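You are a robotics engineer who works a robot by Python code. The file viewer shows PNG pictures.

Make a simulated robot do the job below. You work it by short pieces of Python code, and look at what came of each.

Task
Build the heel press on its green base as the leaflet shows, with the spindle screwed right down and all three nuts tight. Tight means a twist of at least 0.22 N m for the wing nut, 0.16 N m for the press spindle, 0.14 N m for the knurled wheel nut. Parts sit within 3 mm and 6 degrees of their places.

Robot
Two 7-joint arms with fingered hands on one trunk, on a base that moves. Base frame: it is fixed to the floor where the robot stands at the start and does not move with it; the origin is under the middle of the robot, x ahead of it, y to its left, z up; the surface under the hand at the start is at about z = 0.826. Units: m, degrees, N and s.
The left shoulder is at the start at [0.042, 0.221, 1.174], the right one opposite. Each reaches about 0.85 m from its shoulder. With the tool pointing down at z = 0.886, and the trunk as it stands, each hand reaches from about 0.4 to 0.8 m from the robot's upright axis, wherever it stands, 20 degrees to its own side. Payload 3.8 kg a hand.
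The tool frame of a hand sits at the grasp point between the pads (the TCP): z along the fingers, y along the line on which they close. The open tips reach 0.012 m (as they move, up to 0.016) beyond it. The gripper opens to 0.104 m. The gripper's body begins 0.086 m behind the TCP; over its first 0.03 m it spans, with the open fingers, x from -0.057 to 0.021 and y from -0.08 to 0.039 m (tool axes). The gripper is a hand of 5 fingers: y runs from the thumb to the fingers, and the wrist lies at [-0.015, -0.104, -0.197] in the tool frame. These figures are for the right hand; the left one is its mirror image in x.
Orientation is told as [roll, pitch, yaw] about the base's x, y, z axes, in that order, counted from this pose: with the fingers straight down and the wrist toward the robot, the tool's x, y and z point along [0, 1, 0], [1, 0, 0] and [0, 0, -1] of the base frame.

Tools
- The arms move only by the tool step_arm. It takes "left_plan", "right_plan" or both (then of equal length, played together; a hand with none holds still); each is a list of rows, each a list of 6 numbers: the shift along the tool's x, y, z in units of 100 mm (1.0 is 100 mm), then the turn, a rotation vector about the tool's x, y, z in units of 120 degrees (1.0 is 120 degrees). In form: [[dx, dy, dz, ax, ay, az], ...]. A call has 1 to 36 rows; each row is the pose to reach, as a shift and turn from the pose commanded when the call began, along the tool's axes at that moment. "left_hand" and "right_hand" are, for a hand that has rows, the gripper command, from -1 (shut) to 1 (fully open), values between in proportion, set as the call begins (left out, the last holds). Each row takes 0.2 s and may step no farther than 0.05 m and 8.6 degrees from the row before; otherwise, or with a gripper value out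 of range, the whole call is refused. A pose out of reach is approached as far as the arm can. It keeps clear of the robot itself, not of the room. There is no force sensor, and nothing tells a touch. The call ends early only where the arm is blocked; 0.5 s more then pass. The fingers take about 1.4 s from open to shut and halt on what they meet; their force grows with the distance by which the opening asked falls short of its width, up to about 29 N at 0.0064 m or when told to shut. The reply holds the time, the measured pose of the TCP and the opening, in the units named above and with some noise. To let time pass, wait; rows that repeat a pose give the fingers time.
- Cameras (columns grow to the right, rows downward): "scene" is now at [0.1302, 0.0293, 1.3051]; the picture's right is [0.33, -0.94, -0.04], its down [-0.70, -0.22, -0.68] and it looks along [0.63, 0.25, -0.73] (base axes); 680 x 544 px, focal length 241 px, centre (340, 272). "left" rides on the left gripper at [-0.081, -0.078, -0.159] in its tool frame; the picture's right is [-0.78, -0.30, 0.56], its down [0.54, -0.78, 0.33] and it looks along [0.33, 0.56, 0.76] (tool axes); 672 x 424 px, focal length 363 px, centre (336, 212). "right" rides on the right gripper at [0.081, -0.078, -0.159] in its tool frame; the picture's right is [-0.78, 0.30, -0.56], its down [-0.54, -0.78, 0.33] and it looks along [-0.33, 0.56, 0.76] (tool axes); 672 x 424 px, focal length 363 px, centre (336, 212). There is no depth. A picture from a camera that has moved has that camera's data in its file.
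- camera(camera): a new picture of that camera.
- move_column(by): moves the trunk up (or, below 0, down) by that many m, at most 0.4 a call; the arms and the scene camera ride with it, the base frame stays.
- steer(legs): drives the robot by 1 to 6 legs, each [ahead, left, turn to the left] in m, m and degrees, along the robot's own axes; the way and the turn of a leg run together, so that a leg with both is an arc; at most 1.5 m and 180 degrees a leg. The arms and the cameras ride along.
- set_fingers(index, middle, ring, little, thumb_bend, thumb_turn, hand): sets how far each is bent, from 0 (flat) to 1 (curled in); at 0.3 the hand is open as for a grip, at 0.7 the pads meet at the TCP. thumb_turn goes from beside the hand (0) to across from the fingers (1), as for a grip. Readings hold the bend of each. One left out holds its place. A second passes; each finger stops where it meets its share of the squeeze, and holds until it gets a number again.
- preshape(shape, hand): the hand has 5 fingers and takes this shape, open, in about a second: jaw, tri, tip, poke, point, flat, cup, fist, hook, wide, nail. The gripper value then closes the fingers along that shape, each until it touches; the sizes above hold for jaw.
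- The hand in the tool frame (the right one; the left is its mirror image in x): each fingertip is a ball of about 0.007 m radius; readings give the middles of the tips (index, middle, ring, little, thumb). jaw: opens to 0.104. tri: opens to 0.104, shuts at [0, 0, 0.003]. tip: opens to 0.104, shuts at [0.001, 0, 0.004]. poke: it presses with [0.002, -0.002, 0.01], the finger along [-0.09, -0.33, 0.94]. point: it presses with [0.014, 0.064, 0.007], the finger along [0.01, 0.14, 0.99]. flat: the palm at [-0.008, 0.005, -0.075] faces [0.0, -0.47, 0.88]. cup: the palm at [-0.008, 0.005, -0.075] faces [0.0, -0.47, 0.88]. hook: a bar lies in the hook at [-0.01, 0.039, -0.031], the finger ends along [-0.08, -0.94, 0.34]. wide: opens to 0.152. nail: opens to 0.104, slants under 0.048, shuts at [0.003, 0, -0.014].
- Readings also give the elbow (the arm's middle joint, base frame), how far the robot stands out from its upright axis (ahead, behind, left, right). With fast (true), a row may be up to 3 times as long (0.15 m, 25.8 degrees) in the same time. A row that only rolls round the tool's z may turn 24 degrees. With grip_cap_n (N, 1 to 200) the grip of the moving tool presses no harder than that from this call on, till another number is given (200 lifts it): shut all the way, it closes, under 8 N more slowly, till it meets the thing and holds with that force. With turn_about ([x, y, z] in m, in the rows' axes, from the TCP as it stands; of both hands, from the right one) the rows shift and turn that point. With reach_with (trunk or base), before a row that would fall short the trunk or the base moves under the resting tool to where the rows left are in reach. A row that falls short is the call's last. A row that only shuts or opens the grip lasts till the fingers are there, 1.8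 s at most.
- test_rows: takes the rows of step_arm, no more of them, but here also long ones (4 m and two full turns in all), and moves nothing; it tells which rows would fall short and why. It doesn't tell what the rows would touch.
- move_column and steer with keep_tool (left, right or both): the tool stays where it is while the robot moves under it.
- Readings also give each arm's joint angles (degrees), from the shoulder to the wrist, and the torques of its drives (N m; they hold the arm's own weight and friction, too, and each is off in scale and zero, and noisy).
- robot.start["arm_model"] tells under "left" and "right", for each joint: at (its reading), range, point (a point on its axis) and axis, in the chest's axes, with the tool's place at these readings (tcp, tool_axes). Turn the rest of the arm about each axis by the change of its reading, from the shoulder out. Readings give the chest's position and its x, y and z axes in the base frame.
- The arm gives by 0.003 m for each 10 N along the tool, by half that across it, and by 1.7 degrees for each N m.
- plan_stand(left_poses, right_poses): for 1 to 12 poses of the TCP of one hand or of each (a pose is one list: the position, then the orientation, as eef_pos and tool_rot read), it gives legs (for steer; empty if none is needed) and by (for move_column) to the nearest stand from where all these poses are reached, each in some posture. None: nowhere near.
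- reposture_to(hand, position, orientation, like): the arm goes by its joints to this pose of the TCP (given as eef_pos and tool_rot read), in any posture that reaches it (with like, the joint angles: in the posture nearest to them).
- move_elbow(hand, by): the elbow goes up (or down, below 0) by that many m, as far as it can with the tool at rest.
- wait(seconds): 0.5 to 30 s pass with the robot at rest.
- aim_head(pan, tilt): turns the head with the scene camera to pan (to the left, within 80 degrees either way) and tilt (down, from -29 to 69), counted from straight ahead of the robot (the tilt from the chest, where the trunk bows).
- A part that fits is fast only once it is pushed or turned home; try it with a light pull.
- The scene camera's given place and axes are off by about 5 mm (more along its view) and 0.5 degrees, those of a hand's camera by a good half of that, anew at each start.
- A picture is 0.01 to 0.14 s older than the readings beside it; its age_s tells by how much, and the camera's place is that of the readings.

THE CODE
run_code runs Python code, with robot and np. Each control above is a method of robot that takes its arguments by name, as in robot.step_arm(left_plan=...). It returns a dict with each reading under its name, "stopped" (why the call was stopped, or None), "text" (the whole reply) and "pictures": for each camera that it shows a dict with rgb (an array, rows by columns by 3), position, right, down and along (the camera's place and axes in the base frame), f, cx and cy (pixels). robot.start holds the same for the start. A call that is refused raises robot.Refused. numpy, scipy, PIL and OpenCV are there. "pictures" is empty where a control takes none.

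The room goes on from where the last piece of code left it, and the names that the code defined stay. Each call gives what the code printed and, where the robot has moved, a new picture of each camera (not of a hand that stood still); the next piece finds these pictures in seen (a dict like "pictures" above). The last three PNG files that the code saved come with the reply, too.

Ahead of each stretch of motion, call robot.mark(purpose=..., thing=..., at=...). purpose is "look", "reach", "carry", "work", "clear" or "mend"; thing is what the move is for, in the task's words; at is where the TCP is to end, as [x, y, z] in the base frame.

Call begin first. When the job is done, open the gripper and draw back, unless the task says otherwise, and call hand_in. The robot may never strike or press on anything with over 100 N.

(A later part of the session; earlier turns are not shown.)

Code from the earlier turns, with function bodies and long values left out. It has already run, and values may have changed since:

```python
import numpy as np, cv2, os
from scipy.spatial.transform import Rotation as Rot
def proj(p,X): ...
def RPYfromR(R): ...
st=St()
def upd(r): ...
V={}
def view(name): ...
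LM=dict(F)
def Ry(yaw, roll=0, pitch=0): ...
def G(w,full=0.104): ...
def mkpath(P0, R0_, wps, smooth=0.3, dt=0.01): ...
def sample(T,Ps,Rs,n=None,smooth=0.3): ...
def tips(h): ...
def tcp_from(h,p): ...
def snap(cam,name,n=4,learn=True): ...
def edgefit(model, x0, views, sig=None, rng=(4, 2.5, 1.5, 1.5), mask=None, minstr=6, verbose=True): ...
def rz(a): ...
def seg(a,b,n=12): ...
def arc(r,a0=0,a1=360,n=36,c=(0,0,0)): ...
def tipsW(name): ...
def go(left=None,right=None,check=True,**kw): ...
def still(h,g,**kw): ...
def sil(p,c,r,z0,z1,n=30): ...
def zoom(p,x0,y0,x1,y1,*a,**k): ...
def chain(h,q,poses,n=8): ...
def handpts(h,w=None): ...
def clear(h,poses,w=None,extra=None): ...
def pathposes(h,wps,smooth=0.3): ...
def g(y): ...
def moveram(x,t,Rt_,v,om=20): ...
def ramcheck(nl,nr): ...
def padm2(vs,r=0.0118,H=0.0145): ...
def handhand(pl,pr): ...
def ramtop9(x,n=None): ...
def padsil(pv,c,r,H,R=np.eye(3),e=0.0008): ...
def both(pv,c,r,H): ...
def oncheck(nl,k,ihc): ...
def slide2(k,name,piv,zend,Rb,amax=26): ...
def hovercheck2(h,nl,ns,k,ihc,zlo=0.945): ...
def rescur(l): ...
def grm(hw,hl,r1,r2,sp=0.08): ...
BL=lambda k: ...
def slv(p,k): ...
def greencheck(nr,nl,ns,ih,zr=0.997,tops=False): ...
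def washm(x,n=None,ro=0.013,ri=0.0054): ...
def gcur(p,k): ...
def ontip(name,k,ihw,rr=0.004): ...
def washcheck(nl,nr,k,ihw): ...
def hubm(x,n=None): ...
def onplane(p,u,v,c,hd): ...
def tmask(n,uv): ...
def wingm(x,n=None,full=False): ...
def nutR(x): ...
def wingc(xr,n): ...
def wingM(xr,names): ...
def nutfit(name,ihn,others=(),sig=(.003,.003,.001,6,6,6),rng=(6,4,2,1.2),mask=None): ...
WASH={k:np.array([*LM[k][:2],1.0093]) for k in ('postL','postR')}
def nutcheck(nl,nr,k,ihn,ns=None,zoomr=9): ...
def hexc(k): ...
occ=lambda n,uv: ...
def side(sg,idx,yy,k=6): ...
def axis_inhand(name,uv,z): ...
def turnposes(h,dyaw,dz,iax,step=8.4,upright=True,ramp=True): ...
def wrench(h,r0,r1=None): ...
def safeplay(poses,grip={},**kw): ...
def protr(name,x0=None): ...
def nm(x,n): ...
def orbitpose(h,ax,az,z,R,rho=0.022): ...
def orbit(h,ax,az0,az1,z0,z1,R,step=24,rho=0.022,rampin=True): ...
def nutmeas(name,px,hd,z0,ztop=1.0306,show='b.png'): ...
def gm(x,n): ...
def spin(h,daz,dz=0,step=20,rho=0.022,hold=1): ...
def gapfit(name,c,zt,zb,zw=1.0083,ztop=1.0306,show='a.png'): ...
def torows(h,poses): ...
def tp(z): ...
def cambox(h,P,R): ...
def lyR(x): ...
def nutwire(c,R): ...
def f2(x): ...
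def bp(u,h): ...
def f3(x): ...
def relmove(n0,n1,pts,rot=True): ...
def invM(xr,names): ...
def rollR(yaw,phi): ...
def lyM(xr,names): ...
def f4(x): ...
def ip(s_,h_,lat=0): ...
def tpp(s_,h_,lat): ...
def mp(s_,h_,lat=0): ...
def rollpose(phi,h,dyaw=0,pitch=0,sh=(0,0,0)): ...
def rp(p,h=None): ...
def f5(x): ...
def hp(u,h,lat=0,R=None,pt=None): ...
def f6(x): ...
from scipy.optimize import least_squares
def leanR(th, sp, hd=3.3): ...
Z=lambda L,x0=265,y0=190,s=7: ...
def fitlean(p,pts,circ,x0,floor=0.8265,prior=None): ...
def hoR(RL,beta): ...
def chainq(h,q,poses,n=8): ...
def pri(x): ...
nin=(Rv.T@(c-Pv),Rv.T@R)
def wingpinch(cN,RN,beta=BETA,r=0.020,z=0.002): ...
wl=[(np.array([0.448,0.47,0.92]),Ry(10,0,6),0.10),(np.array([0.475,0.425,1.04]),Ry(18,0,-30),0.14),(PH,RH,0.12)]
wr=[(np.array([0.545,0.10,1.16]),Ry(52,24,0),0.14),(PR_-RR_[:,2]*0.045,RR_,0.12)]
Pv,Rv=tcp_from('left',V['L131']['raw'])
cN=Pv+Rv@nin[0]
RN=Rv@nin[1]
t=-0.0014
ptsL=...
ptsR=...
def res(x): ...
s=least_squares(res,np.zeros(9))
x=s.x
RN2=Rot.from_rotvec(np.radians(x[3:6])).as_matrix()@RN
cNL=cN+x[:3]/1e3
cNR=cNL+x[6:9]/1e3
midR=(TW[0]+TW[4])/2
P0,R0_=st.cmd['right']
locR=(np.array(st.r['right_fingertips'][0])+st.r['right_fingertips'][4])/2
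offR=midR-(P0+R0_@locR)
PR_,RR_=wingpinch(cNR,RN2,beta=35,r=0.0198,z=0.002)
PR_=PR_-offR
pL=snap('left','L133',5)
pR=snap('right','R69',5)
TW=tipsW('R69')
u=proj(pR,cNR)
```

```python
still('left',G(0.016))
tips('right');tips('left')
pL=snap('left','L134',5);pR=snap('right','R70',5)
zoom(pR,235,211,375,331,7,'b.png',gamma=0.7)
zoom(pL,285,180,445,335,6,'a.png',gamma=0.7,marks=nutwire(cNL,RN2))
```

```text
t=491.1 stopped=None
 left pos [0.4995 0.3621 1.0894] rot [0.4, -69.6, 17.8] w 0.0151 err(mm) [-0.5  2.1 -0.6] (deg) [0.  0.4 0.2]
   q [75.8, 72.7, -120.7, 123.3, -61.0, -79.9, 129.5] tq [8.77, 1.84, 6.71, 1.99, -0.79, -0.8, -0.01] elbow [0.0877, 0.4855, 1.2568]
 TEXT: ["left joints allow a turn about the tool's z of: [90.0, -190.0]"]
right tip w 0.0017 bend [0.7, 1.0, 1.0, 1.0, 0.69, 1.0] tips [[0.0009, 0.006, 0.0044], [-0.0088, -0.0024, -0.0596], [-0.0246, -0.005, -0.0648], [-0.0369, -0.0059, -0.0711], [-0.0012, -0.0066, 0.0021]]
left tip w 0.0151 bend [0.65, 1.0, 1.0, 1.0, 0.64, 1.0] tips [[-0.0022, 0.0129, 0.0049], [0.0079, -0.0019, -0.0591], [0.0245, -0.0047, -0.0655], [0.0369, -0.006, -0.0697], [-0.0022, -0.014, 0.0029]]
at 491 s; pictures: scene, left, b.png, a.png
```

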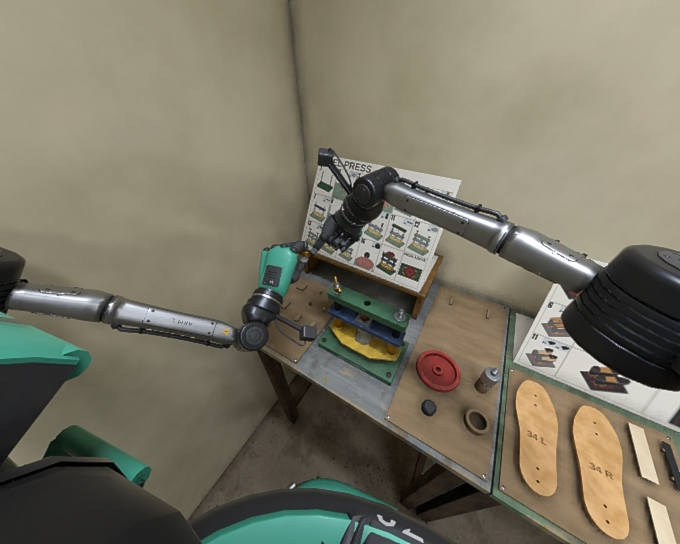

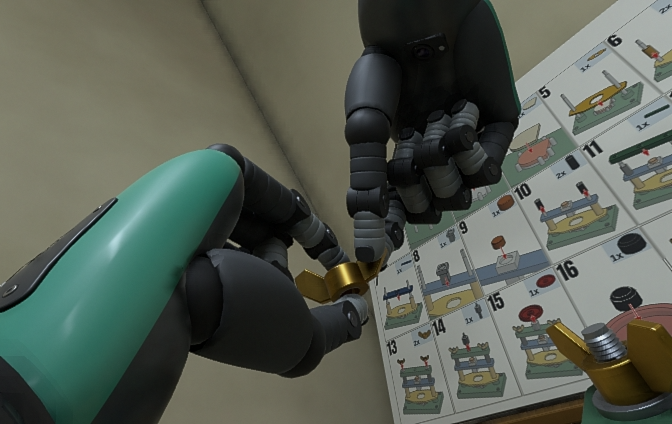

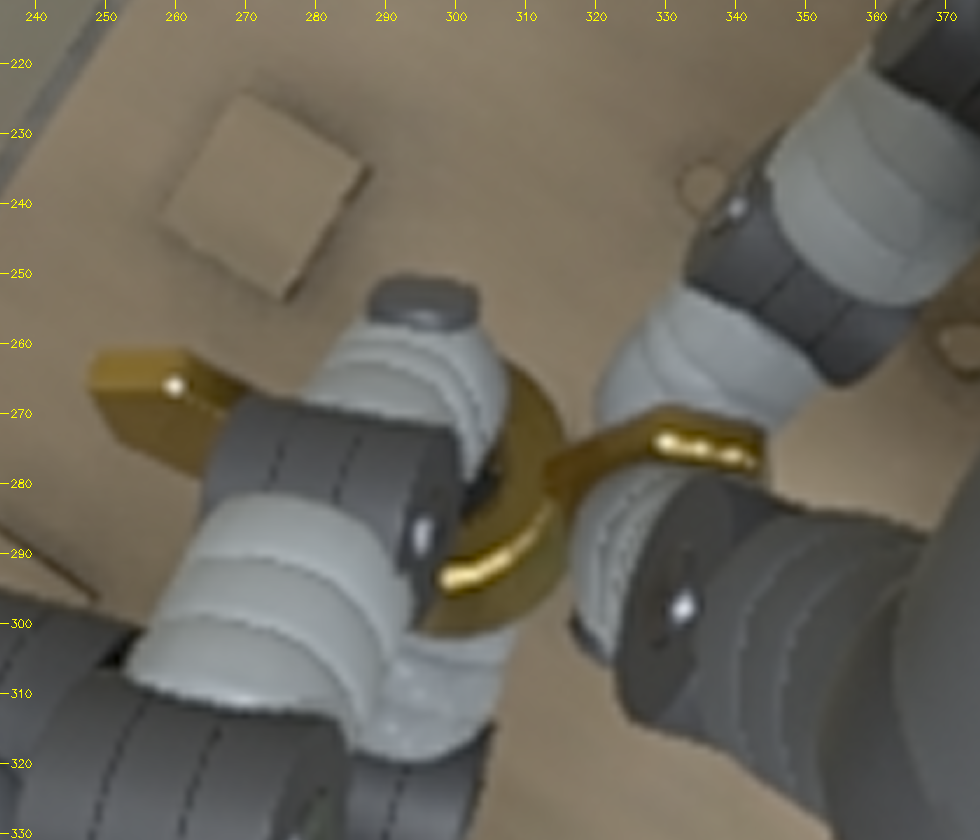

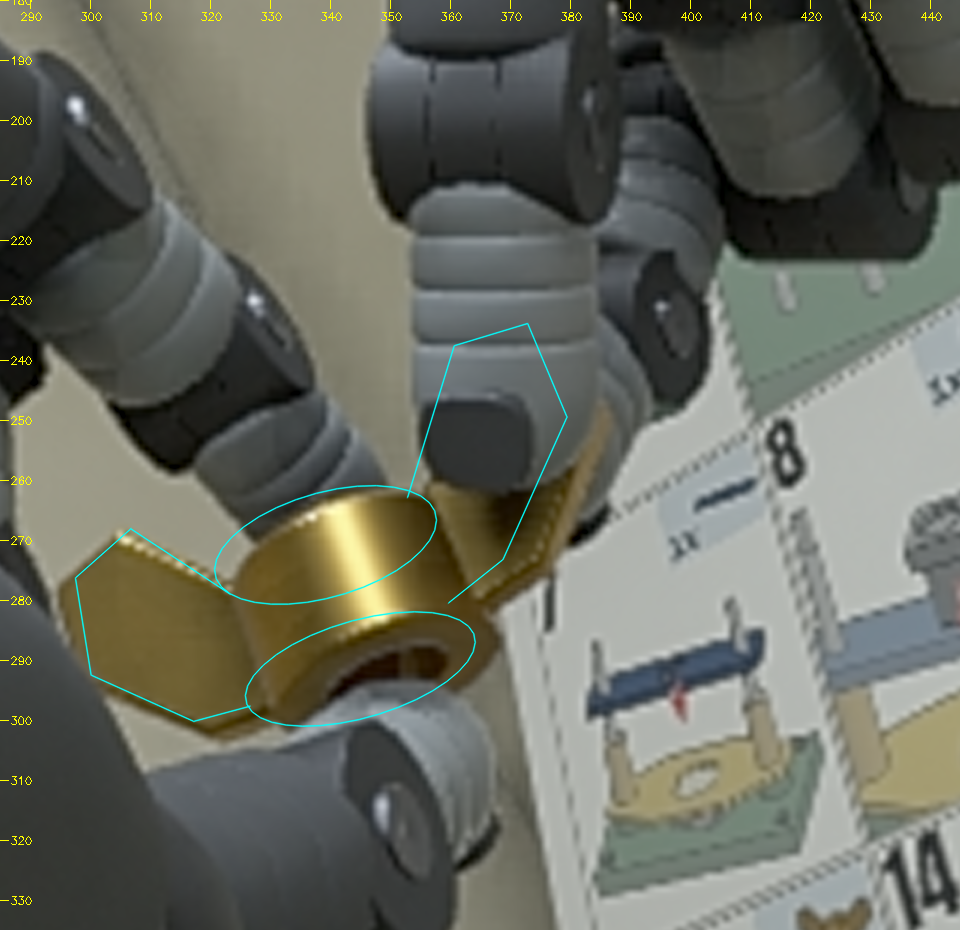

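```python
cp=np.array(st.r['chest position']);cRm=np.array(st.r['chest axes']).T
qL=np.array(st.r['left_joint angles'])
def camproj(h,P,R,X):
    sx=1 if h=='left' else -1
    c=P+R@np.array([-0.081*sx,-0.078,-0.159]);rt=R@np.array([-0.78,-0.30*sx,0.56*sx]);dn=R@np.array([0.54*sx,-0.78,0.33]);al=R@np.array([0.33*sx,0.56,0.76]);d=np.array(X)-c
    return np.array([336+363*d@rt/(d@al),212+363*d@dn/(d@al),d@al])
HL=handpts('left',0.03);out=[]
P0,R0_=st.cmd['left'];P1=P0-R0_[:,2]*0.035
for yaw in (-30,-20,-10,0):
 for pit in (-75,-60,-45):
  for P in [(x_,y_,z_) for x_ in (0.42,0.46) for y_ in (0.28,0.32) for z_ in (1.03,1.08)]:
    P=np.array(P);R=Ry(yaw,0,pit);a=camproj('left',P,R,LM['postR']);b=camproj('left',P,R,[0.5133,0.1936,1.04])
    if not(a[0]<655 and 20<a[1]<400 and b[0]>390):continue
    A=HL[:,:3]@R.T+P;cl=min((f(A)-HL[:,3]).min() for f in st.obs.values())
    if cl<0.03:continue
    q=chainq('left',qL,[(P0,R0_),(P1,R0_),(P,R)],n=4)
    print(yaw,pit,P,np.round(a,2),np.round(b,2),round(cl,3),np.round(q[0][-1]),np.round(q[1:],3))
```

```text
1e+02 2.2891e+02 2.6000e-01] 0.055 [-28. 112.  -9. 129. -90. -36. 170.] [6.00000e-03 2.00000e+00 2.55630e+01 1.16727e+02]
-30 -45 [0.46 0.32 1.03] [5.2323e+02 9.1030e+01 2.8000e-01] [4.4724e+02 1.4066e+02 2.6000e-01] 0.034 [ 107.   87. -145.  121. -105.  -25.  170.] [1.4000e-02 2.0000e+00 2.4643e+01 5.7889e+01]
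-30 -45 [0.46 0.32 1.08] [5.5652e+02 1.4279e+02 2.9000e-01] [4.8498e+02 1.9496e+02 2.7000e-01] 0.065 [-24. 114. -16. 127. -90. -39. 170.] [1.20000e-02 2.00000e+00 3.24290e+01 1.08713e+02]
-20 -75 [0.42 0.28 1.03] [5.5076e+02 1.9365e+02 2.8000e-01] [4.5317e+02 2.3015e+02 2.8000e-01] 0.062 [  72.   75. -133.  112. -107.  -76.  165.] [ 0.     7.303 73.878 46.139]
-20 -75 [0.42 0.28 1.08] [5.9455e+02 2.4999e+02 2.6000e-01] [4.9066e+02 2.8894e+02 2.6000e-01] 0.078 [  75.   85. -128.  121. -110.  -67.  167.] [ 0.     5.407 66.665 48.601]
-20 -75 [0.42 0.32 1.03] [5.9704e+02 1.6950e+02 2.8000e-01] [4.9938e+02 2.0603e+02 2.8000e-01] 0.067 [  84.   75. -145.  108. -106.  -80.  170.] [1.0000e-03 2.0000e+00 7.2270e+01 4.5568e+01]
-20 -75 [0.42 0.32 1.08] [6.4390e+02 2.2436e+02 2.6000e-01] [5.3993e+02 2.6333e+02 2.6000e-01] 0.082 [  92.   86. -145.  117. -110.  -69.  170.] [4.0000e-03 2.0000e+00 6.5702e+01 4.8834e+01]
-20 -75 [0.46 0.28 1.08] [6.2653e+02 2.3744e+02 2.3000e-01] [5.0549e+02 2.8282e+02 2.3000e-01] 0.044 [  78.   78. -128.  116. -104.  -66.  166.] [ 0.     5.535 65.812 43.125]
-20 -75 [0.46 0.32 1.03] [6.2720e+02 1.4542e+02 2.4000e-01] [5.1452e+02 1.8754e+02 2.4000e-01] 0.032 [  86.   68. -145.  104. -100.  -80.  170.] [2.0000e-03 2.0000e+00 7.1685e+01 4.5568e+01]
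-20 -60 [0.42 0.28 1.03] [5.2044e+02 1.5308e+02 2.9000e-01] [4.3089e+02 1.9695e+02 2.9000e-01] 0.058 [  76.   87. -128.  123. -107.  -51.  165.] [ 0.     6.716 50.749 45.665]
-20 -60 [0.42 0.28 1.08] [5.5819e+02 2.0549e+02 2.9000e-01] [4.6756e+02 2.5100e+02 2.8000e-01] 0.083 [  76.   96. -120.  130. -108.  -42.  168.] [ 0.     3.822 41.869 46.769]
-20 -60 [0.42 0.32 1.03] [5.6248e+02 1.2605e+02 2.9000e-01] [4.7371e+02 1.6944e+02 2.9000e-01] 0.064 [  94.   89. -145.  119. -110.  -52.  170.] [4.0000e-03 2.0000e+00 5.1788e+01 4.8524e+01]
-20 -60 [0.42 0.32 1.08] [6.0095e+02 1.7789e+02 2.9000e-01] [5.1112e+02 2.2290e+02 2.8000e-01] 0.088 [-37. 119. -21. 126. -91. -72. 170.] [1.00000e-03 2.00000e+00 4.70160e+01 1.14897e+02]
-20 -60 [0.46 0.28 1.08] [5.9137e+02 1.9931e+02 2.5000e-01] [4.8638e+02 2.5221e+02 2.4000e-01] 0.049 [  81.   88. -121.  126. -101.  -41.  166.] [ 0.     6.048 40.847 41.684]
-20 -60 [0.46 0.32 1.03] [5.9559e+02 1.0742e+02 2.5000e-01] [4.9309e+02 1.5747e+02 2.5000e-01] 0.038 [  96.   81. -145.  114. -103.  -53.  170.] [2.0000e-03 2.0000e+00 5.2836e+01 4.5568e+01]
-20 -60 [0.46 0.32 1.08] [6.4099e+02 1.6725e+02 2.5000e-01] [5.3709e+02 2.1947e+02 2.4000e-01] 0.061 [-43. 113.  -8. 122. -90. -62. 170.] [2.00000e-03 2.00000e+00 4.62750e+01 1.26139e+02]
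-20 -45 [0.42 0.28 1.03] [4.9276e+02 1.1304e+02 2.9000e-01] [4.0831e+02 1.6532e+02 2.8000e-01] 0.053 [  77.   95. -119.  131.  -98.  -26.  160.] [ 0.    10.976 25.892 56.64 ]
-20 -45 [0.42 0.28 1.08] [5.2624e+02 1.6344e+02 3.0000e-01] [4.4459e+02 2.1557e+02 2.9000e-01] 0.08 [  77.  101. -111.  137.  -95.  -18.  162.] [ 0.     6.508 17.746 64.785]
-20 -45 [0.42 0.32 1.03] [5.3243e+02 8.2290e+01 2.9000e-01] [4.4899e+02 1.3380e+02 2.8000e-01] 0.058 [-25. 109. -25. 126. -94. -45. 170.] [  0.      2.     35.319 103.296]
-20 -45 [0.42 0.32 1.08] [5.6493e+02 1.3336e+02 3.0000e-01] [4.8425e+02 1.8476e+02 2.9000e-01] 0.089 [ -4. 112. -39. 133. -90. -40. 170.] [3.0000e-03 2.0000e+00 2.8929e+01 8.4358e+01]
-20 -45 [0.46 0.28 1.08] [5.6088e+02 1.6241e+02 2.6000e-01] [4.6721e+02 2.2276e+02 2.5000e-01] 0.055 [  84.   93. -114.  132.  -83.  -17.  154.] [ 0.     9.938 16.878 65.654]
-20 -45 [0.46 0.32 1.03] [5.6898e+02 6.8390e+01 2.5000e-01] [4.7295e+02 1.2791e+02 2.4000e-01] 0.033 [  77.   90. -114.  122. -102.  -24.  170.] [2.0000e-03 2.0000e+00 2.4156e+01 5.8376e+01]
-20 -45 [0.46 0.32 1.08] [6.0547e+02 1.2771e+02 2.6000e-01] [5.1309e+02 1.8707e+02 2.5000e-01] 0.065 [ -7. 103. -28. 128. -91. -28. 170.] [2.0000e-03 2.0000e+00 2.8418e+01 9.5365e+01]
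-10 -75 [0.42 0.28 1.03] [5.8618e+02 1.6907e+02 2.5000e-01] [4.7437e+02 2.1511e+02 2.7000e-01] 0.062 [  69.   73. -132.  117.  -97.  -80.  152.] [ 0.    13.918 78.472 36.35 ]
-10 -75 [0.42 0.28 1.08] [6.3787e+02 2.3046e+02 2.4000e-01] [5.1567e+02 2.7654e+02 2.5000e-01] 0.078 [  73.   83. -129.  126.  -98.  -72.  152.] [ 0.    13.918 71.521 37.475]
-10 -75 [0.42 0.32 1.03] [6.4322e+02 1.3771e+02 2.5000e-01] [5.2562e+02 1.8652e+02 2.6000e-01] 0.067 [  70.   77. -132.  113. -100.  -79.  160.] [ 0.    12.357 76.44  39.214]
-10 -60 [0.42 0.28 1.03] [5.5675e+02 1.3167e+02 2.6000e-01] [4.5249e+02 1.8325e+02 2.7000e-01] 0.059 [  74.   85. -129.  128.  -91.  -57.  149.] [ 0.    13.495 57.089 30.204]
-10 -60 [0.42 0.28 1.08] [5.9970e+02 1.8981e+02 2.6000e-01] [4.9183e+02 2.4033e+02 2.6000e-01] 0.083 [  75.   94. -123.  136.  -90.  -48.  148.] [ 0.     8.299 47.875 34.657]
-10 -60 [0.42 0.32 1.03] [6.0965e+02 9.8170e+01 2.5000e-01] [5.0092e+02 1.5222e+02 2.6000e-01] 0.063 [  74.   90. -127.  124.  -97.  -54.  158.] [ 0.    13.918 54.144 36.303]
-10 -60 [0.42 0.32 1.08] [6.5483e+02 1.5712e+02 2.5000e-01] [5.4223e+02 2.1011e+02 2.6000e-01] 0.087 [  75.   98. -120.  131.  -97.  -45.  159.] [ 0.    11.645 45.02  37.512]
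-10 -60 [0.46 0.28 1.08] [6.3457e+02 1.8637e+02 2.2000e-01] [5.0644e+02 2.4584e+02 2.3000e-01] 0.05 [  79.   87. -123.  131.  -82.  -48.  145.] [ 0.    12.309 47.609 34.922]
-10 -60 [0.46 0.32 1.03] [6.4654e+02 7.7950e+01 2.1000e-01] [5.1720e+02 1.4233e+02 2.2000e-01] 0.037 [  77.   83. -127.  119.  -91.  -53.  157.] [ 0.    13.918 53.169 32.441]
-10 -45 [0.42 0.28 1.03] [5.3091e+02 9.4020e+01 2.6000e-01] [4.3089e+02 1.5257e+02 2.7000e-01] 0.053 [  77.   93. -122.  136.  -72.  -35.  135.] [ 0.     8.083 34.91  47.621]
-10 -45 [0.42 0.28 1.08] [5.6713e+02 1.5058e+02 2.7000e-01] [4.6873e+02 2.0611e+02 2.7000e-01] 0.081 [  81.  101. -117.  142.  -63.  -27.  129.] [2.0000e-03 2.0000e+00 2.6628e+01 5.5904e+01]
-10 -45 [0.42 0.32 1.03] [5.8184e+02 5.7300e+01 2.5000e-01] [4.7789e+02 1.1835e+02 2.6000e-01] 0.057 [  76.   98. -119.  132.  -83.  -30.  148.] [ 0.    10.98  30.033 52.499]
-10 -45 [0.42 0.32 1.08] [6.1759e+02 1.1627e+02 2.6000e-01] [5.1541e+02 1.7409e+02 2.7000e-01] 0.088 [  79.  105. -113.  138.  -76.  -21.  144.] [ 0.     6.15  21.456 61.076]
-10 -45 [0.46 0.28 1.08] [6.0390e+02 1.5405e+02 2.3000e-01] [4.8798e+02 2.1871e+02 2.3000e-01] 0.056 [  83.   92. -116.  137.  -52.  -28.  123.] [ 0.     6.809 28.382 54.149]
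-10 -45 [0.46 0.32 1.03] [6.2362e+02 4.3960e+01 2.1000e-01] [4.9994e+02 1.1622e+02 2.2000e-01] 0.033 [  81.   90. -120.  127.  -75.  -30.  144.] [ 0.    13.122 29.812 52.719]
0 -75 [0.42 0.28 1.03] [6.2459e+02 1.4080e+02 2.2000e-01] [4.9502e+02 1.9917e+02 2.5000e-01] 0.062 [  66.   69. -131.  120.  -88.  -88.  141.] [ 0.    13.918 79.9   27.254]
0 -60 [0.42 0.28 1.03] [5.9744e+02 1.0815e+02 2.3000e-01] [4.7424e+02 1.6952e+02 2.5000e-01] 0.06 [  71.   80. -130.  131.  -78.  -68.  135.] [ 0.    12.446 67.967 17.44 ]
0 -60 [0.42 0.28 1.08] [6.4752e+02 1.7411e+02 2.2000e-01] [5.170e+02 2.306e+02 2.500e-01] 0.084 [  75.   89. -126.  140.  -75.  -60.  132.] [ 0.     4.308 59.643 22.888]
0 -45 [0.42 0.28 1.03] [5.7455e+02 7.4530e+01 2.3000e-01] [4.5425e+02 1.4066e+02 2.5000e-01] 0.054 [  76.   89. -125.  140.  -58.  -50.  122.] [ 0.     4.228 49.506 33.026]
0 -45 [0.42 0.28 1.08] [6.1440e+02 1.3939e+02 2.3000e-01] [4.9418e+02 1.9839e+02 2.6000e-01] 0.081 [ 100.   97. -140.  142.  -57.  -39.  122.] [1.5000e-02 2.0000e+00 3.8951e+01 4.3580e+01]
0 -45 [0.42 0.32 1.03] [6.4207e+02 2.9490e+01 2.1000e-01] [5.0904e+02 1.0332e+02 2.4000e-01] 0.056 [  76.   95. -122.  136.  -63.  -42.  129.] [ 0.     7.745 41.678 40.854]
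0 -45 [0.46 0.28 1.08] [6.5355e+02 1.4906e+02 2.0000e-01] [5.0902e+02 2.1724e+02 2.2000e-01] 0.055 [  83.   88. -118.  141.  -40.  -45.  112.] [ 0.     2.7   44.767 37.764]
at 491 s; pictures: none, as the robot has not moved
```

```python
np.set_printoptions(suppress=True,linewidth=170)
# refit the nut now that only the right hand holds it
zl=lambda L:[(285+a/6,180+b/6) for a,b in L];zr=lambda L:[(235+a/7,211+b/7) for a,b in L]
t=-0.0014
ptsL=list(zip([[-.018,t,.0103],[-.025,t,.0088],[-.0254,t,-.001],[-.016,t,-.0098],[.016,t,-.0098]],zl([(127,540),(60,595),(80,690),(225,735),(540,565)])))
ptsR=list(zip([[.018,t,.0103],[.0248,t,.0086],[-.018,t,.0103],[-.025,t,.0088],[-.0254,t,-.001]],zr([(665,441),(747,458),(175,385),(92,385),(115,440)])))
cL=[(zl([(240,548),(300,510),(370,489)]),0,0.01),(zl([(497,645),(470,685),(300,665),(380,622)]),-0.012,0.01)]
cR_=[(zr([(565,440),(535,385),(450,580),(500,560)]),0,0.0098),(zr([(440,635),(500,628),(550,590)]),-0.012,0.01)]
def fit2(c0,R0,obs,sig=2.0,show=True):
    def res(x):
        R=Rot.from_rotvec(np.radians(x[3:6])).as_matrix()@R0;c=c0+x[:3]/1e3;o=[]
        for k,(p,pts,circ) in enumerate(obs):
            d=x[6:9]/1e3*(k>0)
            for q,uv in pts:o+=list((proj(p,R@np.array(q)+c+d)-uv)*0.7)
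            for S,z,r in circ:
                cu=proj(p,arc(r,n=800,c=(0,0,z))@R.T+c+d);S=np.array(S,float);o+=list(np.min(np.linalg.norm(cu[None]-S[:,None],axis=2),axis=1))
        return np.r_[o,x[:3]/sig,x[6:9]/1.0,x[3:6]/15]
    s=least_squares(res,np.zeros(9),diff_step=None,x_scale=1.0);x=s.x;print('fit',np.round(x,2),np.round(np.abs(s.fun).mean(),2))
    return c0+x[:3]/1e3,Rot.from_rotvec(np.radians(x[3:6])).as_matrix()@R0,x[6:9]/1e3
c3,R3,d3=fit2(cNR,RN2,[(pR,ptsR,cR_),(pL,ptsL,cL)])
zoom(pR,235,211,375,331,7,'b.png',gamma=0.7,marks=nutwire(c3,R3));zoom(pL,285,180,445,335,6,'a.png',gamma=0.7,marks=nutwire(c3+d3,R3))
Pv,Rv=tcp_from('right',V['R70']['raw']);nir=(Rv.T@(c3-Pv),Rv.T@R3);print(np.round(nir[0],4),'\n',np.round(nir[1],3))
def holdpose(c,hd,nir):
    R=rz(hd)@nir[1].T;return np.array(c)-R@nir[0],R
qR=np.array(st.r['right_joint angles']);pr_=np.array(LM['postR'])
for h0 in (-20,-40,-60):
    ps=[st.cmd['right'],holdpose(pr_+[0,0,0.04],h0,nir),holdpose(pr_,h0,nir)]+[holdpose(pr_,h0-k,nir) for k in (40,80,120)]
    print(h0,np.round(RPYfromR(ps[1][1])));chain('right',qR,ps,n=5)
```

```text
fit [-0.55 -2.84 -1.83  0.56 -1.46  9.47 -0.5   0.46 -0.59] 0.45
[ 0.013  -0.003   0.0177] 
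 [[-0.77   0.134  0.624]
 [ 0.154  0.988 -0.023]
 [-0.619  0.078 -0.781]]
-20 [39.  1. 61.]
[0.538 0.106 1.077] [ 66.  38. -68.  90. 106. -58.   6.] e 0.0000 a 0.00 elbow [ 0.43  -0.324  1.203]
[0.538 0.106 1.037] [ 63.  37. -69.  88. 105. -55.   2.] e 0.0000 a 0.00 elbow [ 0.425 -0.321  1.187]
[0.528 0.095 1.037] [ 53.  49. -68. 118.  47. -46.  77.] e 0.0000 a 0.00 elbow [ 0.387 -0.382  1.174]
[0.514 0.093 1.037] [ 43.  35. -67. 128.   6. -87. 121.] e 0.0000 a 0.00 elbow [ 0.376 -0.324  1.113]
[0.501 0.1   1.037] [  18.   -5.  -53.  111.  -44. -113.  118.] e 0.0000 a 0.00 elbow [ 0.251 -0.16   1.025]
-40 [39.  1. 41.]
[0.534 0.1   1.077] [ 72.  48. -80. 107.  88. -40.  39.] e 0.0000 a 0.00 elbow [ 0.418 -0.371  1.233]
[0.534 0.1   1.037] [ 69.  48. -82. 104.  87. -36.  37.] e 0.0000 a 0.00 elbow [ 0.415 -0.368  1.218]
[0.521 0.093 1.037] [ 53.  47. -73. 126.  23. -63. 110.] e 0.0000 a 0.00 elbow [ 0.391 -0.372  1.167]
[0.507 0.095 1.037] [  48.   23.  -75.  122.    1. -109.  139.] e 0.0000 a 0.00 elbow [ 0.394 -0.264  1.113]
[0.498 0.107 1.037] [  11.  -21.  -47.   98.  -65. -113.  125.] e 0.0044 a 2.37 elbow [ 0.2   -0.094  1.04 ]
-60 [39.  1. 21.]
[0.528 0.095 1.077] [ 77.  53. -88. 120.  53. -41.  87.] e 0.0000 a 0.00 elbow [ 0.411 -0.388  1.249]
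[0.528 0.095 1.037] [ 72.  52. -89. 118.  47. -38.  89.] e 0.0000 a 0.00 elbow [ 0.409 -0.385  1.232]
[0.514 0.093 1.037] [ 61.  38. -84. 128.  14. -85. 135.] e 0.0000 a 0.00 elbow [ 0.417 -0.329  1.176]
[0.501 0.1   1.037] [  72.   18.  -93.  113.   28. -113.  170.] e 0.0134 a 6.61 elbow [ 0.446 -0.219  1.203]
[0.496 0.114 1.037] [  10.  -21.  -46.   94.  -66. -113.  140.] e 0.0275 a 14.75 elbow [ 0.197 -0.095  1.039]
at 491 s; pictures: b.png, a.png
```

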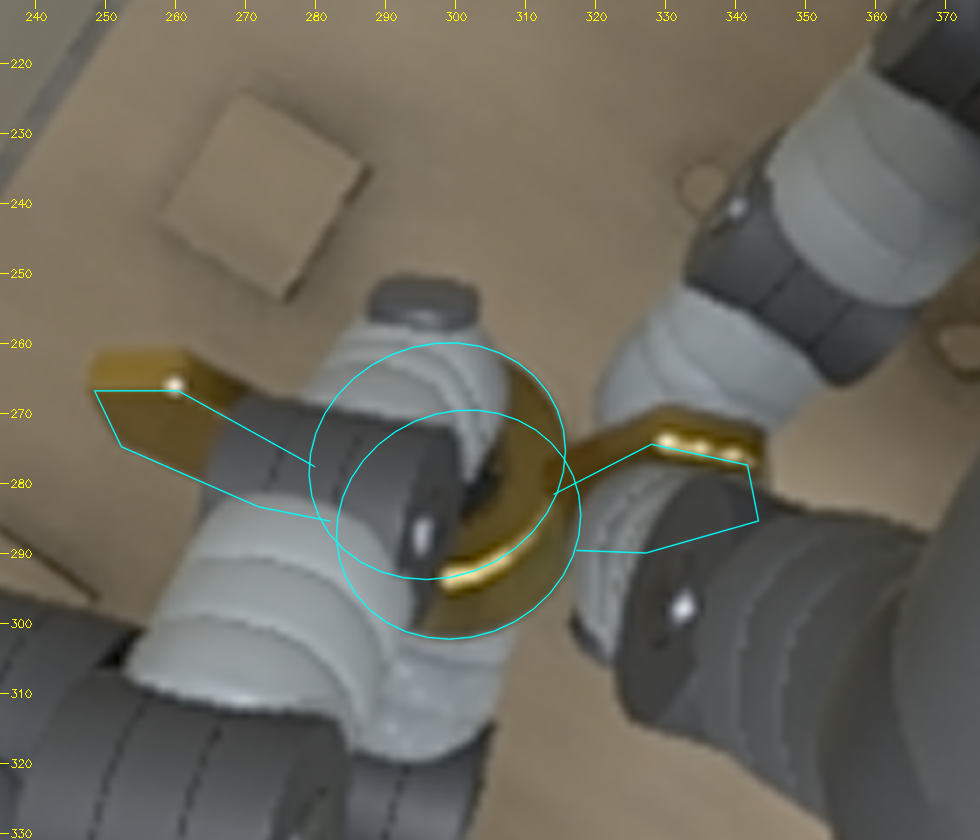

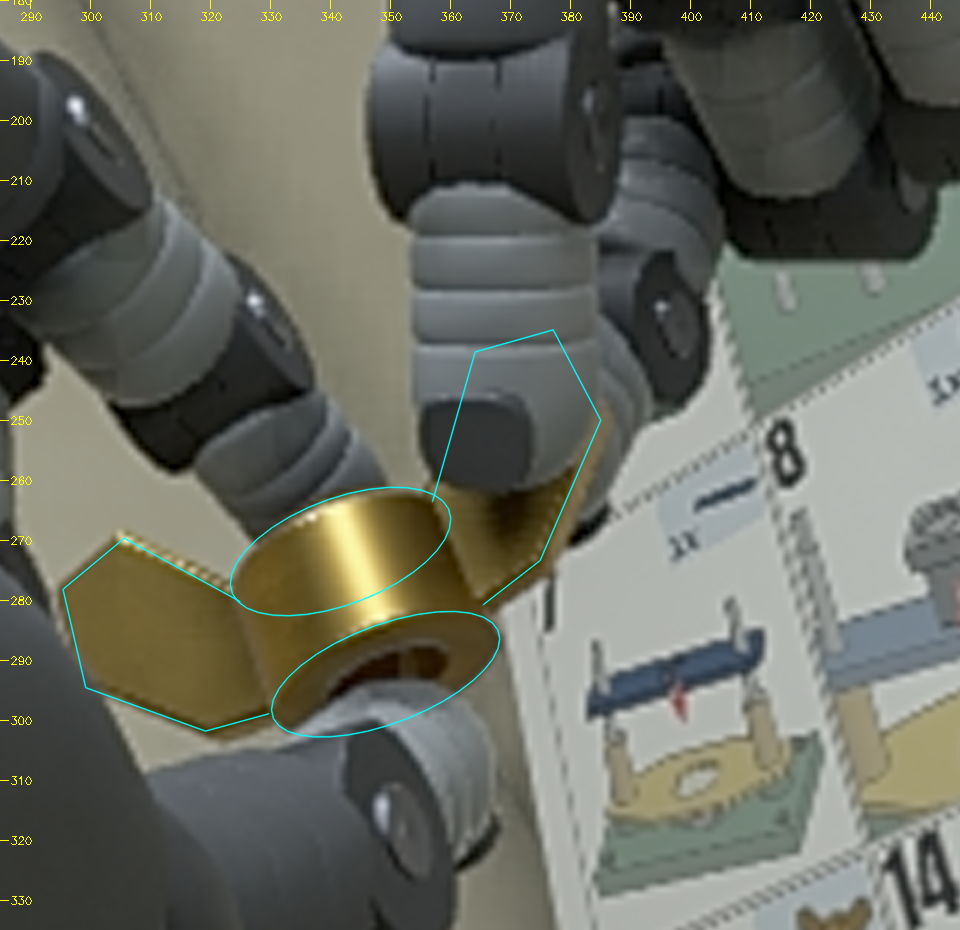

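```python
P0,R0_=st.cmd['left'];PO=np.array([0.43,0.30,1.05]);RO=Ry(-12,0,-66)
wl=[(P0-R0_[:,2]*0.003,None,0.01),(P0-R0_[:,2]*0.04,None,0.06),(PO,RO,0.06,20)]
Q0,S0=st.cmd['right'];HD=-8
Pa,Ra=holdpose(pr_+[0,0,0.030],HD,nir)
Pm,Rm=holdpose(pr_+[0,0.06,0.062],HD-14,nir)
wr=[(Q0+[0,0,0.0009],None,0.001),(Pm,Rm,0.11),(Pa,Ra,0.06)]
pl=pathposes('left',wl);pr=pathposes('right',wr);n=max(len(pl),len(pr));print(len(pl),len(pr))
pl=sample(*mkpath(*st.cmd['left'],wl),n=n,smooth=0.3);pr=sample(*mkpath(*st.cmd['right'],wr),n=n,smooth=0.3)
clear('left',pl,w=0.03);clear('right',pr);handhand(pl,pr)
print([round(float(np.linalg.norm(p[0]-Q0))*1e3) for p in pr]);print([round(float(np.linalg.norm(p[0]-P0))*1e3) for p in pl])
print(robot.test_rows(left_plan=torows('left',pl),right_plan=torows('right',pr))['text'][:200])
```

```text
14 20
left clear mm (row,pt) {'postL': (67, 19, 0), 'postR': (165, 0, 28), 'blue': (98, 19, 20), 'shelf': (197, 0, 20), 'leaflet': (193, 0, 20), 'green': (58, 17, 20), 'yellow': (161, 19, 20), 'base': (176, 19, 20)}
right clear mm (row,pt) {'postL': (49, 7, 6), 'postR': (24, 19, 20), 'blue': (110, 19, 6), 'shelf': (132, 19, 16), 'leaflet': (98, 19, 19), 'green': (44, 19, 6), 'yellow': (181, 19, 6), 'base': (207, 19, 6)}
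hand-hand [ -5.  -4.  -4.  -2.   3.  16.  36.  52.  66.  82.  98. 115. 132. 145. 153. 159. 166. 172. 178. 181.]
[0, 0, 0, 1, 1, 13, 34, 55, 76, 97, 118, 140, 161, 178, 189, 200, 210, 220, 230, 234]
[0, 2, 4, 11, 18, 26, 34, 40, 44, 48, 52, 57, 62, 68, 74, 80, 86, 93, 98, 100]
every row is in reach
left fingertips at the last pose, as now bent (base frame): [[0.438, 0.297, 1.06], [0.378, 0.32, 1.072], [0.375, 0.338, 1.073], [0.373, 0.351, 1.073], [0.426, 0.3, 1.036]]
right
at 491 s; pictures: scene
```

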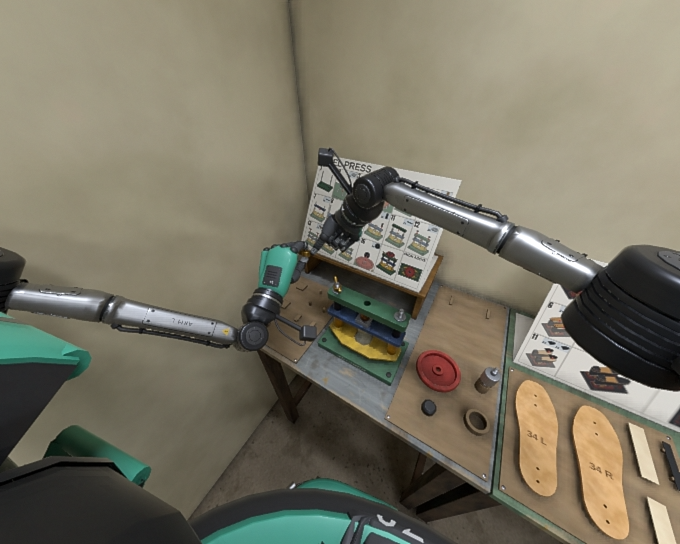

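```python
robot.mark(purpose='carry',thing='wing nut',at=list(map(float,Pa)))
safeplay({'left':pl,'right':pr},{'left':G(0.03)})
tips('right')
pL=snap('left','L135',5);pR=snap('right','R71',5)
Pv,Rv=tcp_from('right',V['R71']['raw']);c4=Pv+Rv@nir[0];R4=Rv@nir[1]
post=[arc(0.005,c=pr_),arc(0.005,c=pr_-[0,0,0.02])]
u=proj(pR,c4);zoom(pR,u[0]-70,u[1]-50,u[0]+70,u[1]+70,7,'b.png',gamma=0.7,marks=nutwire(c4,R4)+post)
u=proj(pL,c4);zoom(pL,u[0]-70,u[1]-40,u[0]+70,u[1]+90,7,'a.png',gamma=0.7,marks=nutwire(c4,R4)+post)
```

```text
t=495.9 stopped=None
 left pos [0.4283 0.3005 1.0499] rot [-0.1, -65.9, -12.1] w 0.0319 err(mm) [-1.7  0.5 -0.1] (deg) [-0.   0.1 -0.2]
   q [71.9, 85.9, -125.3, 123.0, -98.8, -60.1, 157.7] tq [6.42, 3.63, 5.57, 2.58, -0.31, -1.0, 0.16] elbow [0.017, 0.4861, 1.2676]
 right pos [0.5403 0.1105 1.0658] rot [38.6, 1.1, 73.3] w 0.0015 err(mm) [ 1.3 -0.1 -0.8] (deg) [ 0.2 -0.1  0.1]
   q [66.7, 30.1, -67.4, 77.7, 111.2, -67.8, -9.6] tq [24.74, 0.14, 11.27, 3.3, 1.31, 0.71, 0.1] elbow [0.4391, -0.2878, 1.1988]
 TEXT: ["left joints allow a turn about the tool's z of: [60.0, -60.0]", "right joints allow a turn about the tool's z of: [140.0, -60.0]"]
right tip w 0.0015 bend [0.7, 1.0, 1.0, 1.0, 0.7, 1.0] tips [[0.0009, 0.006, 0.0044], [-0.0088, -0.0024, -0.0596], [-0.0254, -0.0038, -0.0655], [-0.0369, -0.0059, -0.0711], [-0.0003, -0.0071, 0.0027]]
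at 496 s; pictures: scene, right, left, b.png, a.png
```

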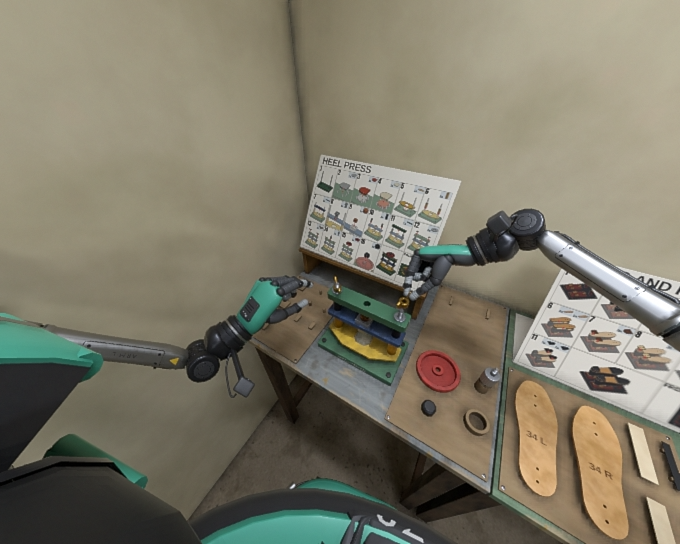

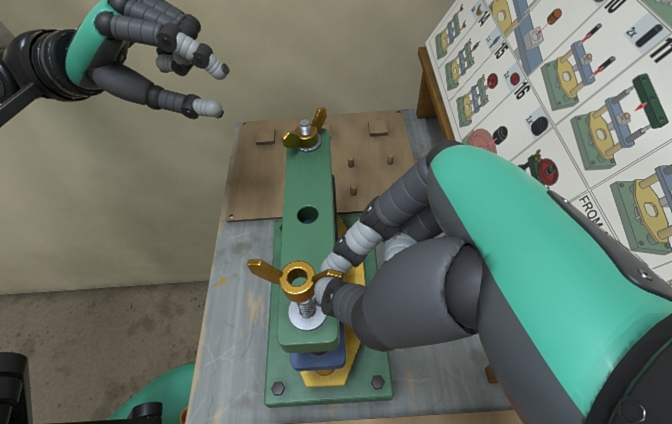

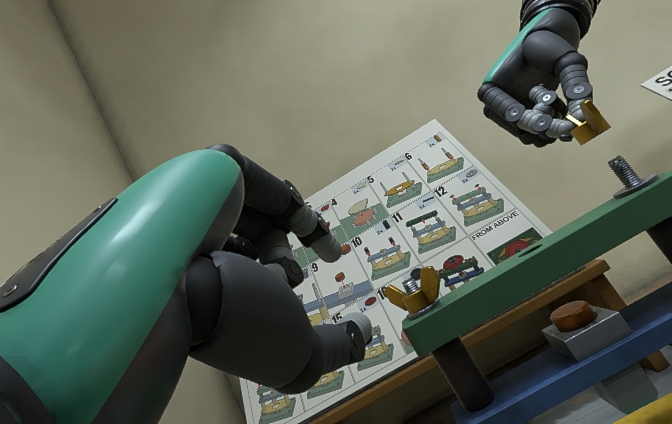

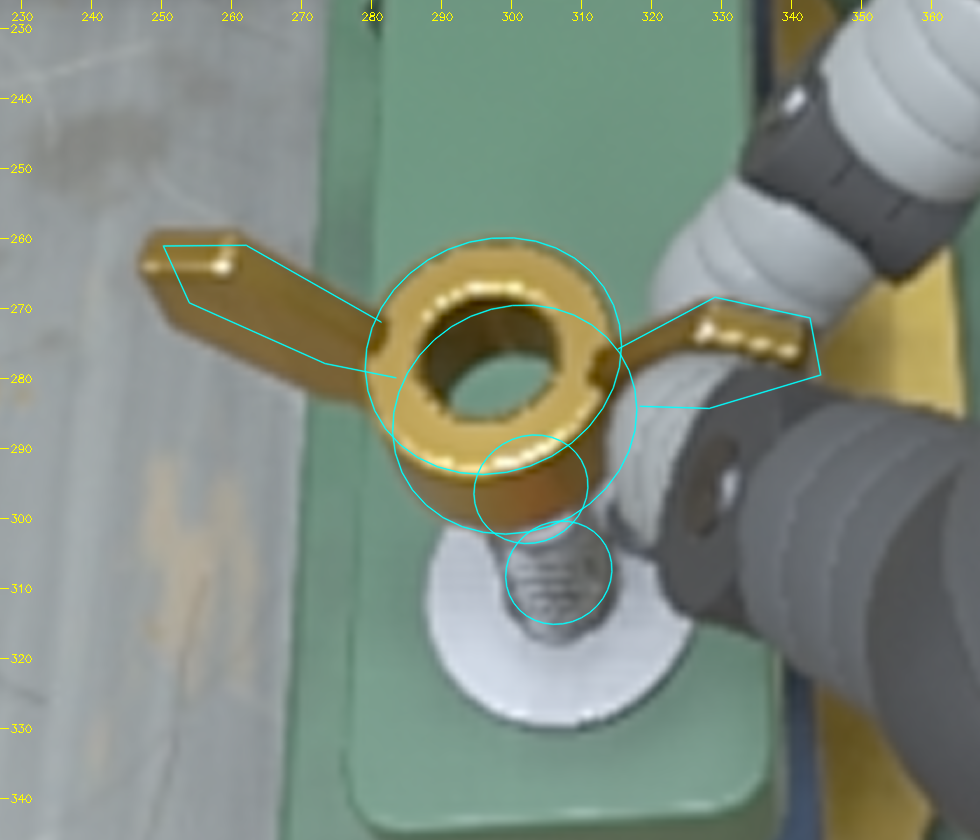

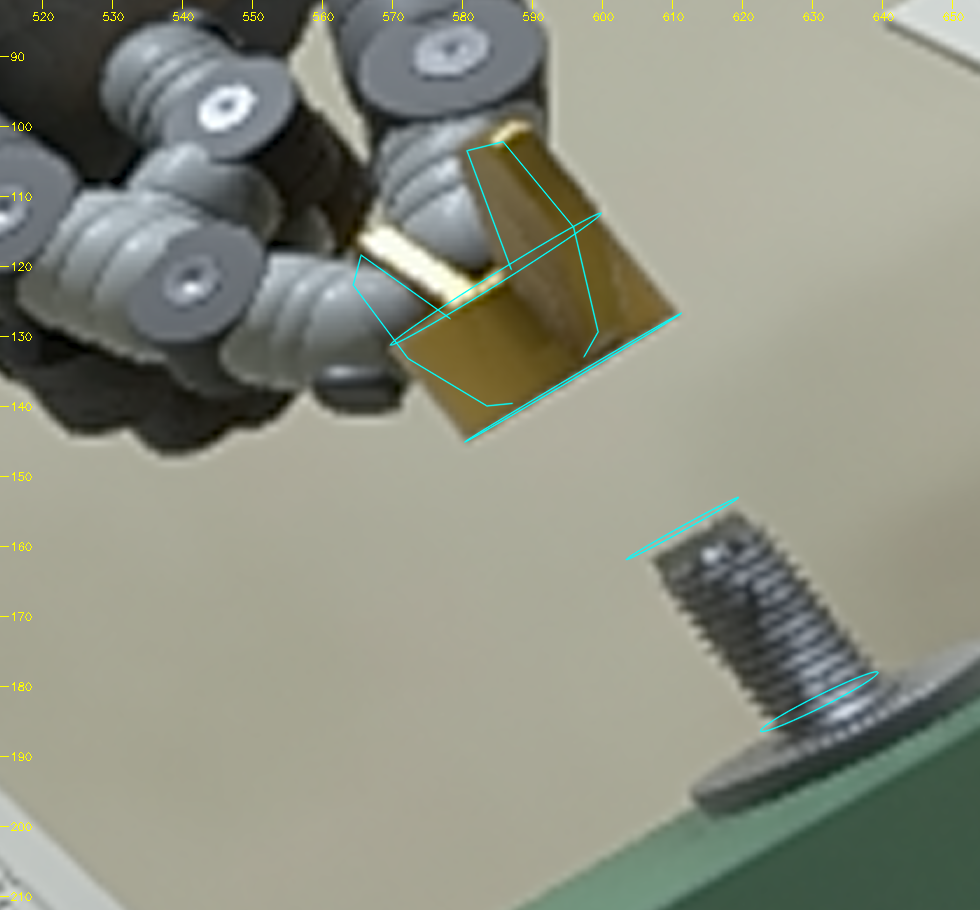

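```python
def nutpost(nr,nl,c,R,post0,show=True):
    vr,vl=view(nr),view(nl);vs={nr:vr,nl:vl}
    def sils(p,c,R,r,z0,z1,n=8):
        d=R.T@(c-p['position']);L=np.hypot(*d[:2]);d=d[:2]/L;nn=np.array([-d[1],d[0]]);o=[]
        for s_ in (1,-1):
            q=s_*nn*r*np.sqrt(1-(r/L)**2)-d*r*r/L;o.append(seg([*q,z0],[*q,z1],n)@R.T+c)
        return o
    def nm(x,n):
        Rr=Rot.from_rotvec(np.radians([x[3],x[4],0])).as_matrix()@R;cc=c+np.array(x[:3])/1e3
        cam=Rr.T@(vs[n]['position']-cc);az=np.degrees(np.arctan2(cam[1],cam[0]))
        if n==nr:
            o=[arc(0.01,35,165,16),arc(0.0098,200,320,14),arc(0.0054,n=24),arc(0.01,225,300,10,c=(0,0,-0.012)),arc(0.0053,az+140,az+220,8,c=(0,0,-0.012))]
            return [q@Rr.T+cc for q in o]
        return sils(vs[n],cc,Rr,0.01,-0.011,-0.003)+[arc(0.01,az-70,az+70,14,c=(0,0,-0.012))@Rr.T+cc]
    x=edgefit(nm,np.zeros(5),vs,sig=[2,2,2,4,4],rng=(3,2,1.2))
    def pm(y,n):
        cc=np.array(post0)+np.array(y[:3])/1e3
        if n==nr: return [arc(WR,150,330,24,c=(cc[0],cc[1],1.009))]+[arc(0.0048,215,320,8,c=(cc[0],cc[1],1.009))]
        return sil(vs[n],cc,0.0046,1.013,1.026,12)+[arc(0.0035,100,200,6,c=cc)]
    y=edgefit(pm,np.zeros(3),vs,sig=[2,2,2],rng=(3,2,1.2))
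    cc=c+x[:3]/1e3;Rr=Rot.from_rotvec(np.radians([x[3],x[4],0])).as_matrix()@R;pp=np.array(post0)+y/1e3
    print('nut base - post tip (mm)',np.round((cc-0.012*Rr[:,2]-pp)*1e3,1),'axis',np.round(np.degrees(Rr[:2,2]),1))
    u=proj(vr,cc);zoom(vr,u[0]-55,u[1]-35,u[0]+55,u[1]+65,9,'b.png',gamma=0.7,marks=nm(x,nr)+pm(y,nr))
    u=proj(vl,cc);zoom(vl,u[0]-45,u[1]-30,min(u[0]+65,672),u[1]+80,9,'a.png',gamma=0.7,marks=nm(x,nl)+pm(y,nl))
    return cc,Rr,pp
WR=0.0127
print(WASH)
c5,R5,pp=nutpost('R71','L135',c4,R4,pr_)
```

```text
{'postL': array([0.50877909, 0.27336949, 1.0093    ]), 'postR': array([0.5178, 0.1138, 1.0093])}
fit [-0.1688 -0.0782 -0.4971  1.5378  0.8477] n {'R71': 72, 'L135': 30} med 0.31
fit [ 0.2578 -0.9139 -0.8498] n {'R71': 32, 'L135': 30} med 0.21
nut base - post tip (mm) [ 0.4  0.1 17.9] axis [ 0.7 -1.7]
at 496 s; pictures: b.png, a.png
```

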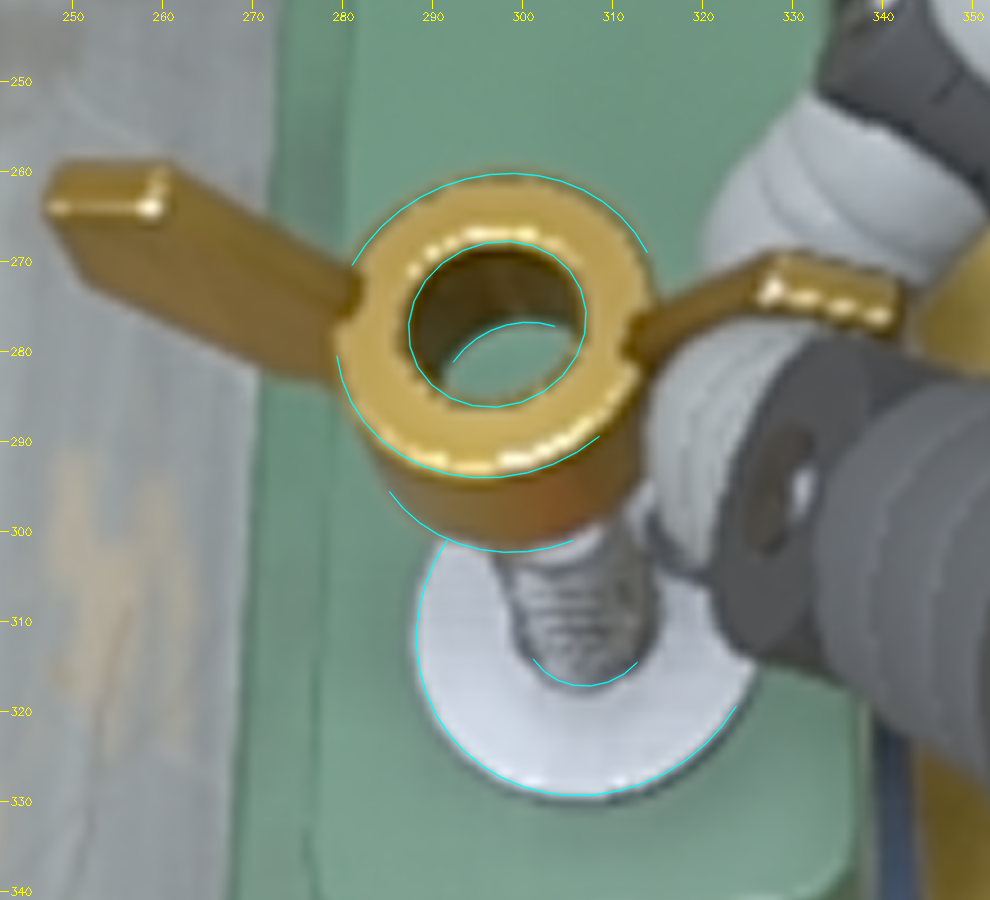

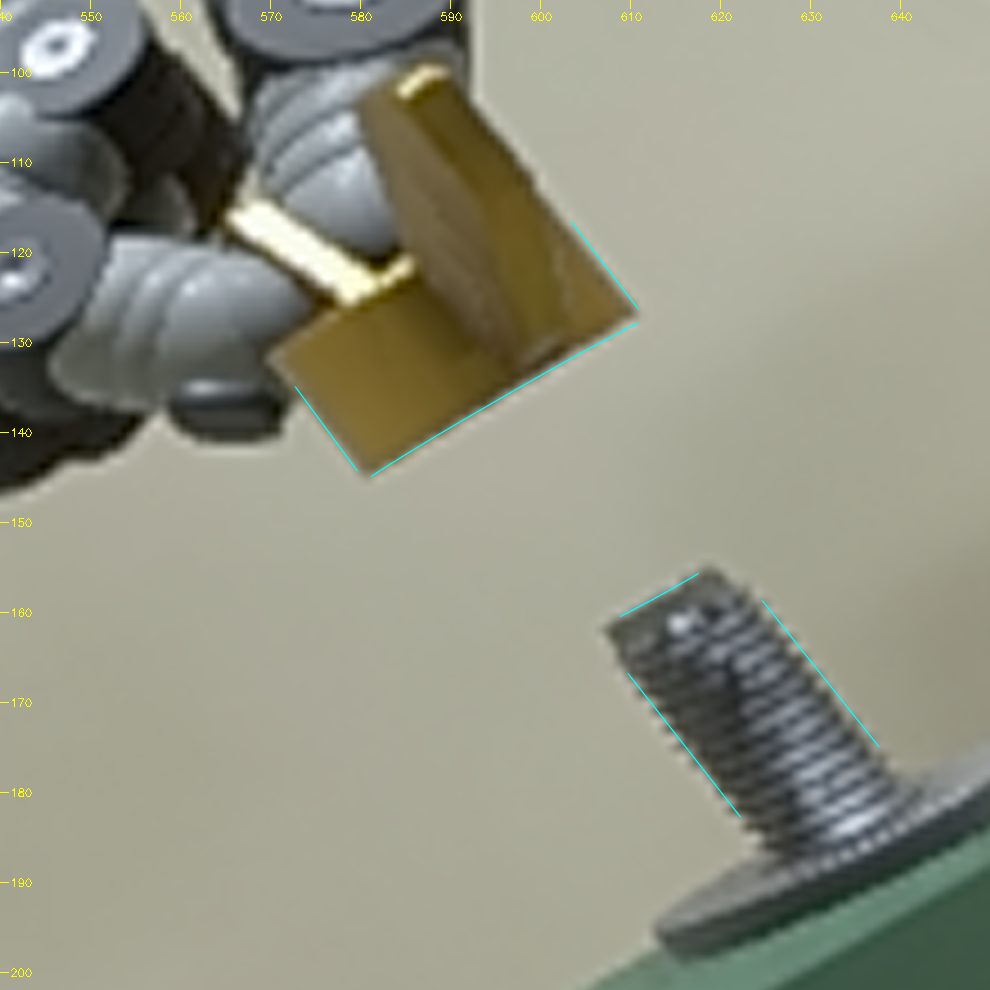

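```python
def about(P,R,c,Rd): return c+Rd@(P-c),Rd@R
P,R=st.cmd['right'];base=c5-0.012*R5[:,2]
Rd=Rot.from_rotvec(np.cross(R5[:,2],[0,0,1])).as_matrix()
P1,R1=about(P,R,base,Rd);P1=P1+(pp-base)+[0,0,0.0015]
r0=dict(st.r)
go(right=[(P1,R1,0.025)])
Pv,Rv=tcp_from('right',V['R71']['raw']);nir=(Rv.T@(c5-Pv),Rv.T@R5)
pL=snap('left','L136',5);pR=snap('right','R72',5)
Pv,Rv=tcp_from('right',V['R72']['raw']);c6=Pv+Rv@nir[0];R6=Rv@nir[1]
c6,R6,pp2=nutpost('R72','L136',c6,R6,pp)
```

```text
t=497.1 stopped=None
 right pos [0.539  0.1098 1.05  ] rot [37.6, 2.5, 73.3] w 0.0015 err(mm) [ 0.7 -1.3 -0.5] (deg) [0.3 0.1 0.2]
   q [66.2, 29.7, -68.4, 77.4, 109.5, -67.3, -9.5] tq [24.05, -0.24, 11.02, 3.74, 1.16, 0.9, 0.23] elbow [0.4394, -0.2852, 1.1977]
 TEXT: ["right joints allow a turn about the tool's z of: [140.0, -60.0]"]
fit [-0.1411  0.001   0.0524 -3.6272 -5.352 ] n {'R72': 71, 'L136': 30} med 0.28
fit [-1.1601  0.9872 -0.1064] n {'R72': 30, 'L136': 30} med 0.34
nut base - post tip (mm) [ 0.3 -1.8  3.1] axis [-5.1  3.5]
at 497 s; pictures: scene, right, b.png, a.png
```

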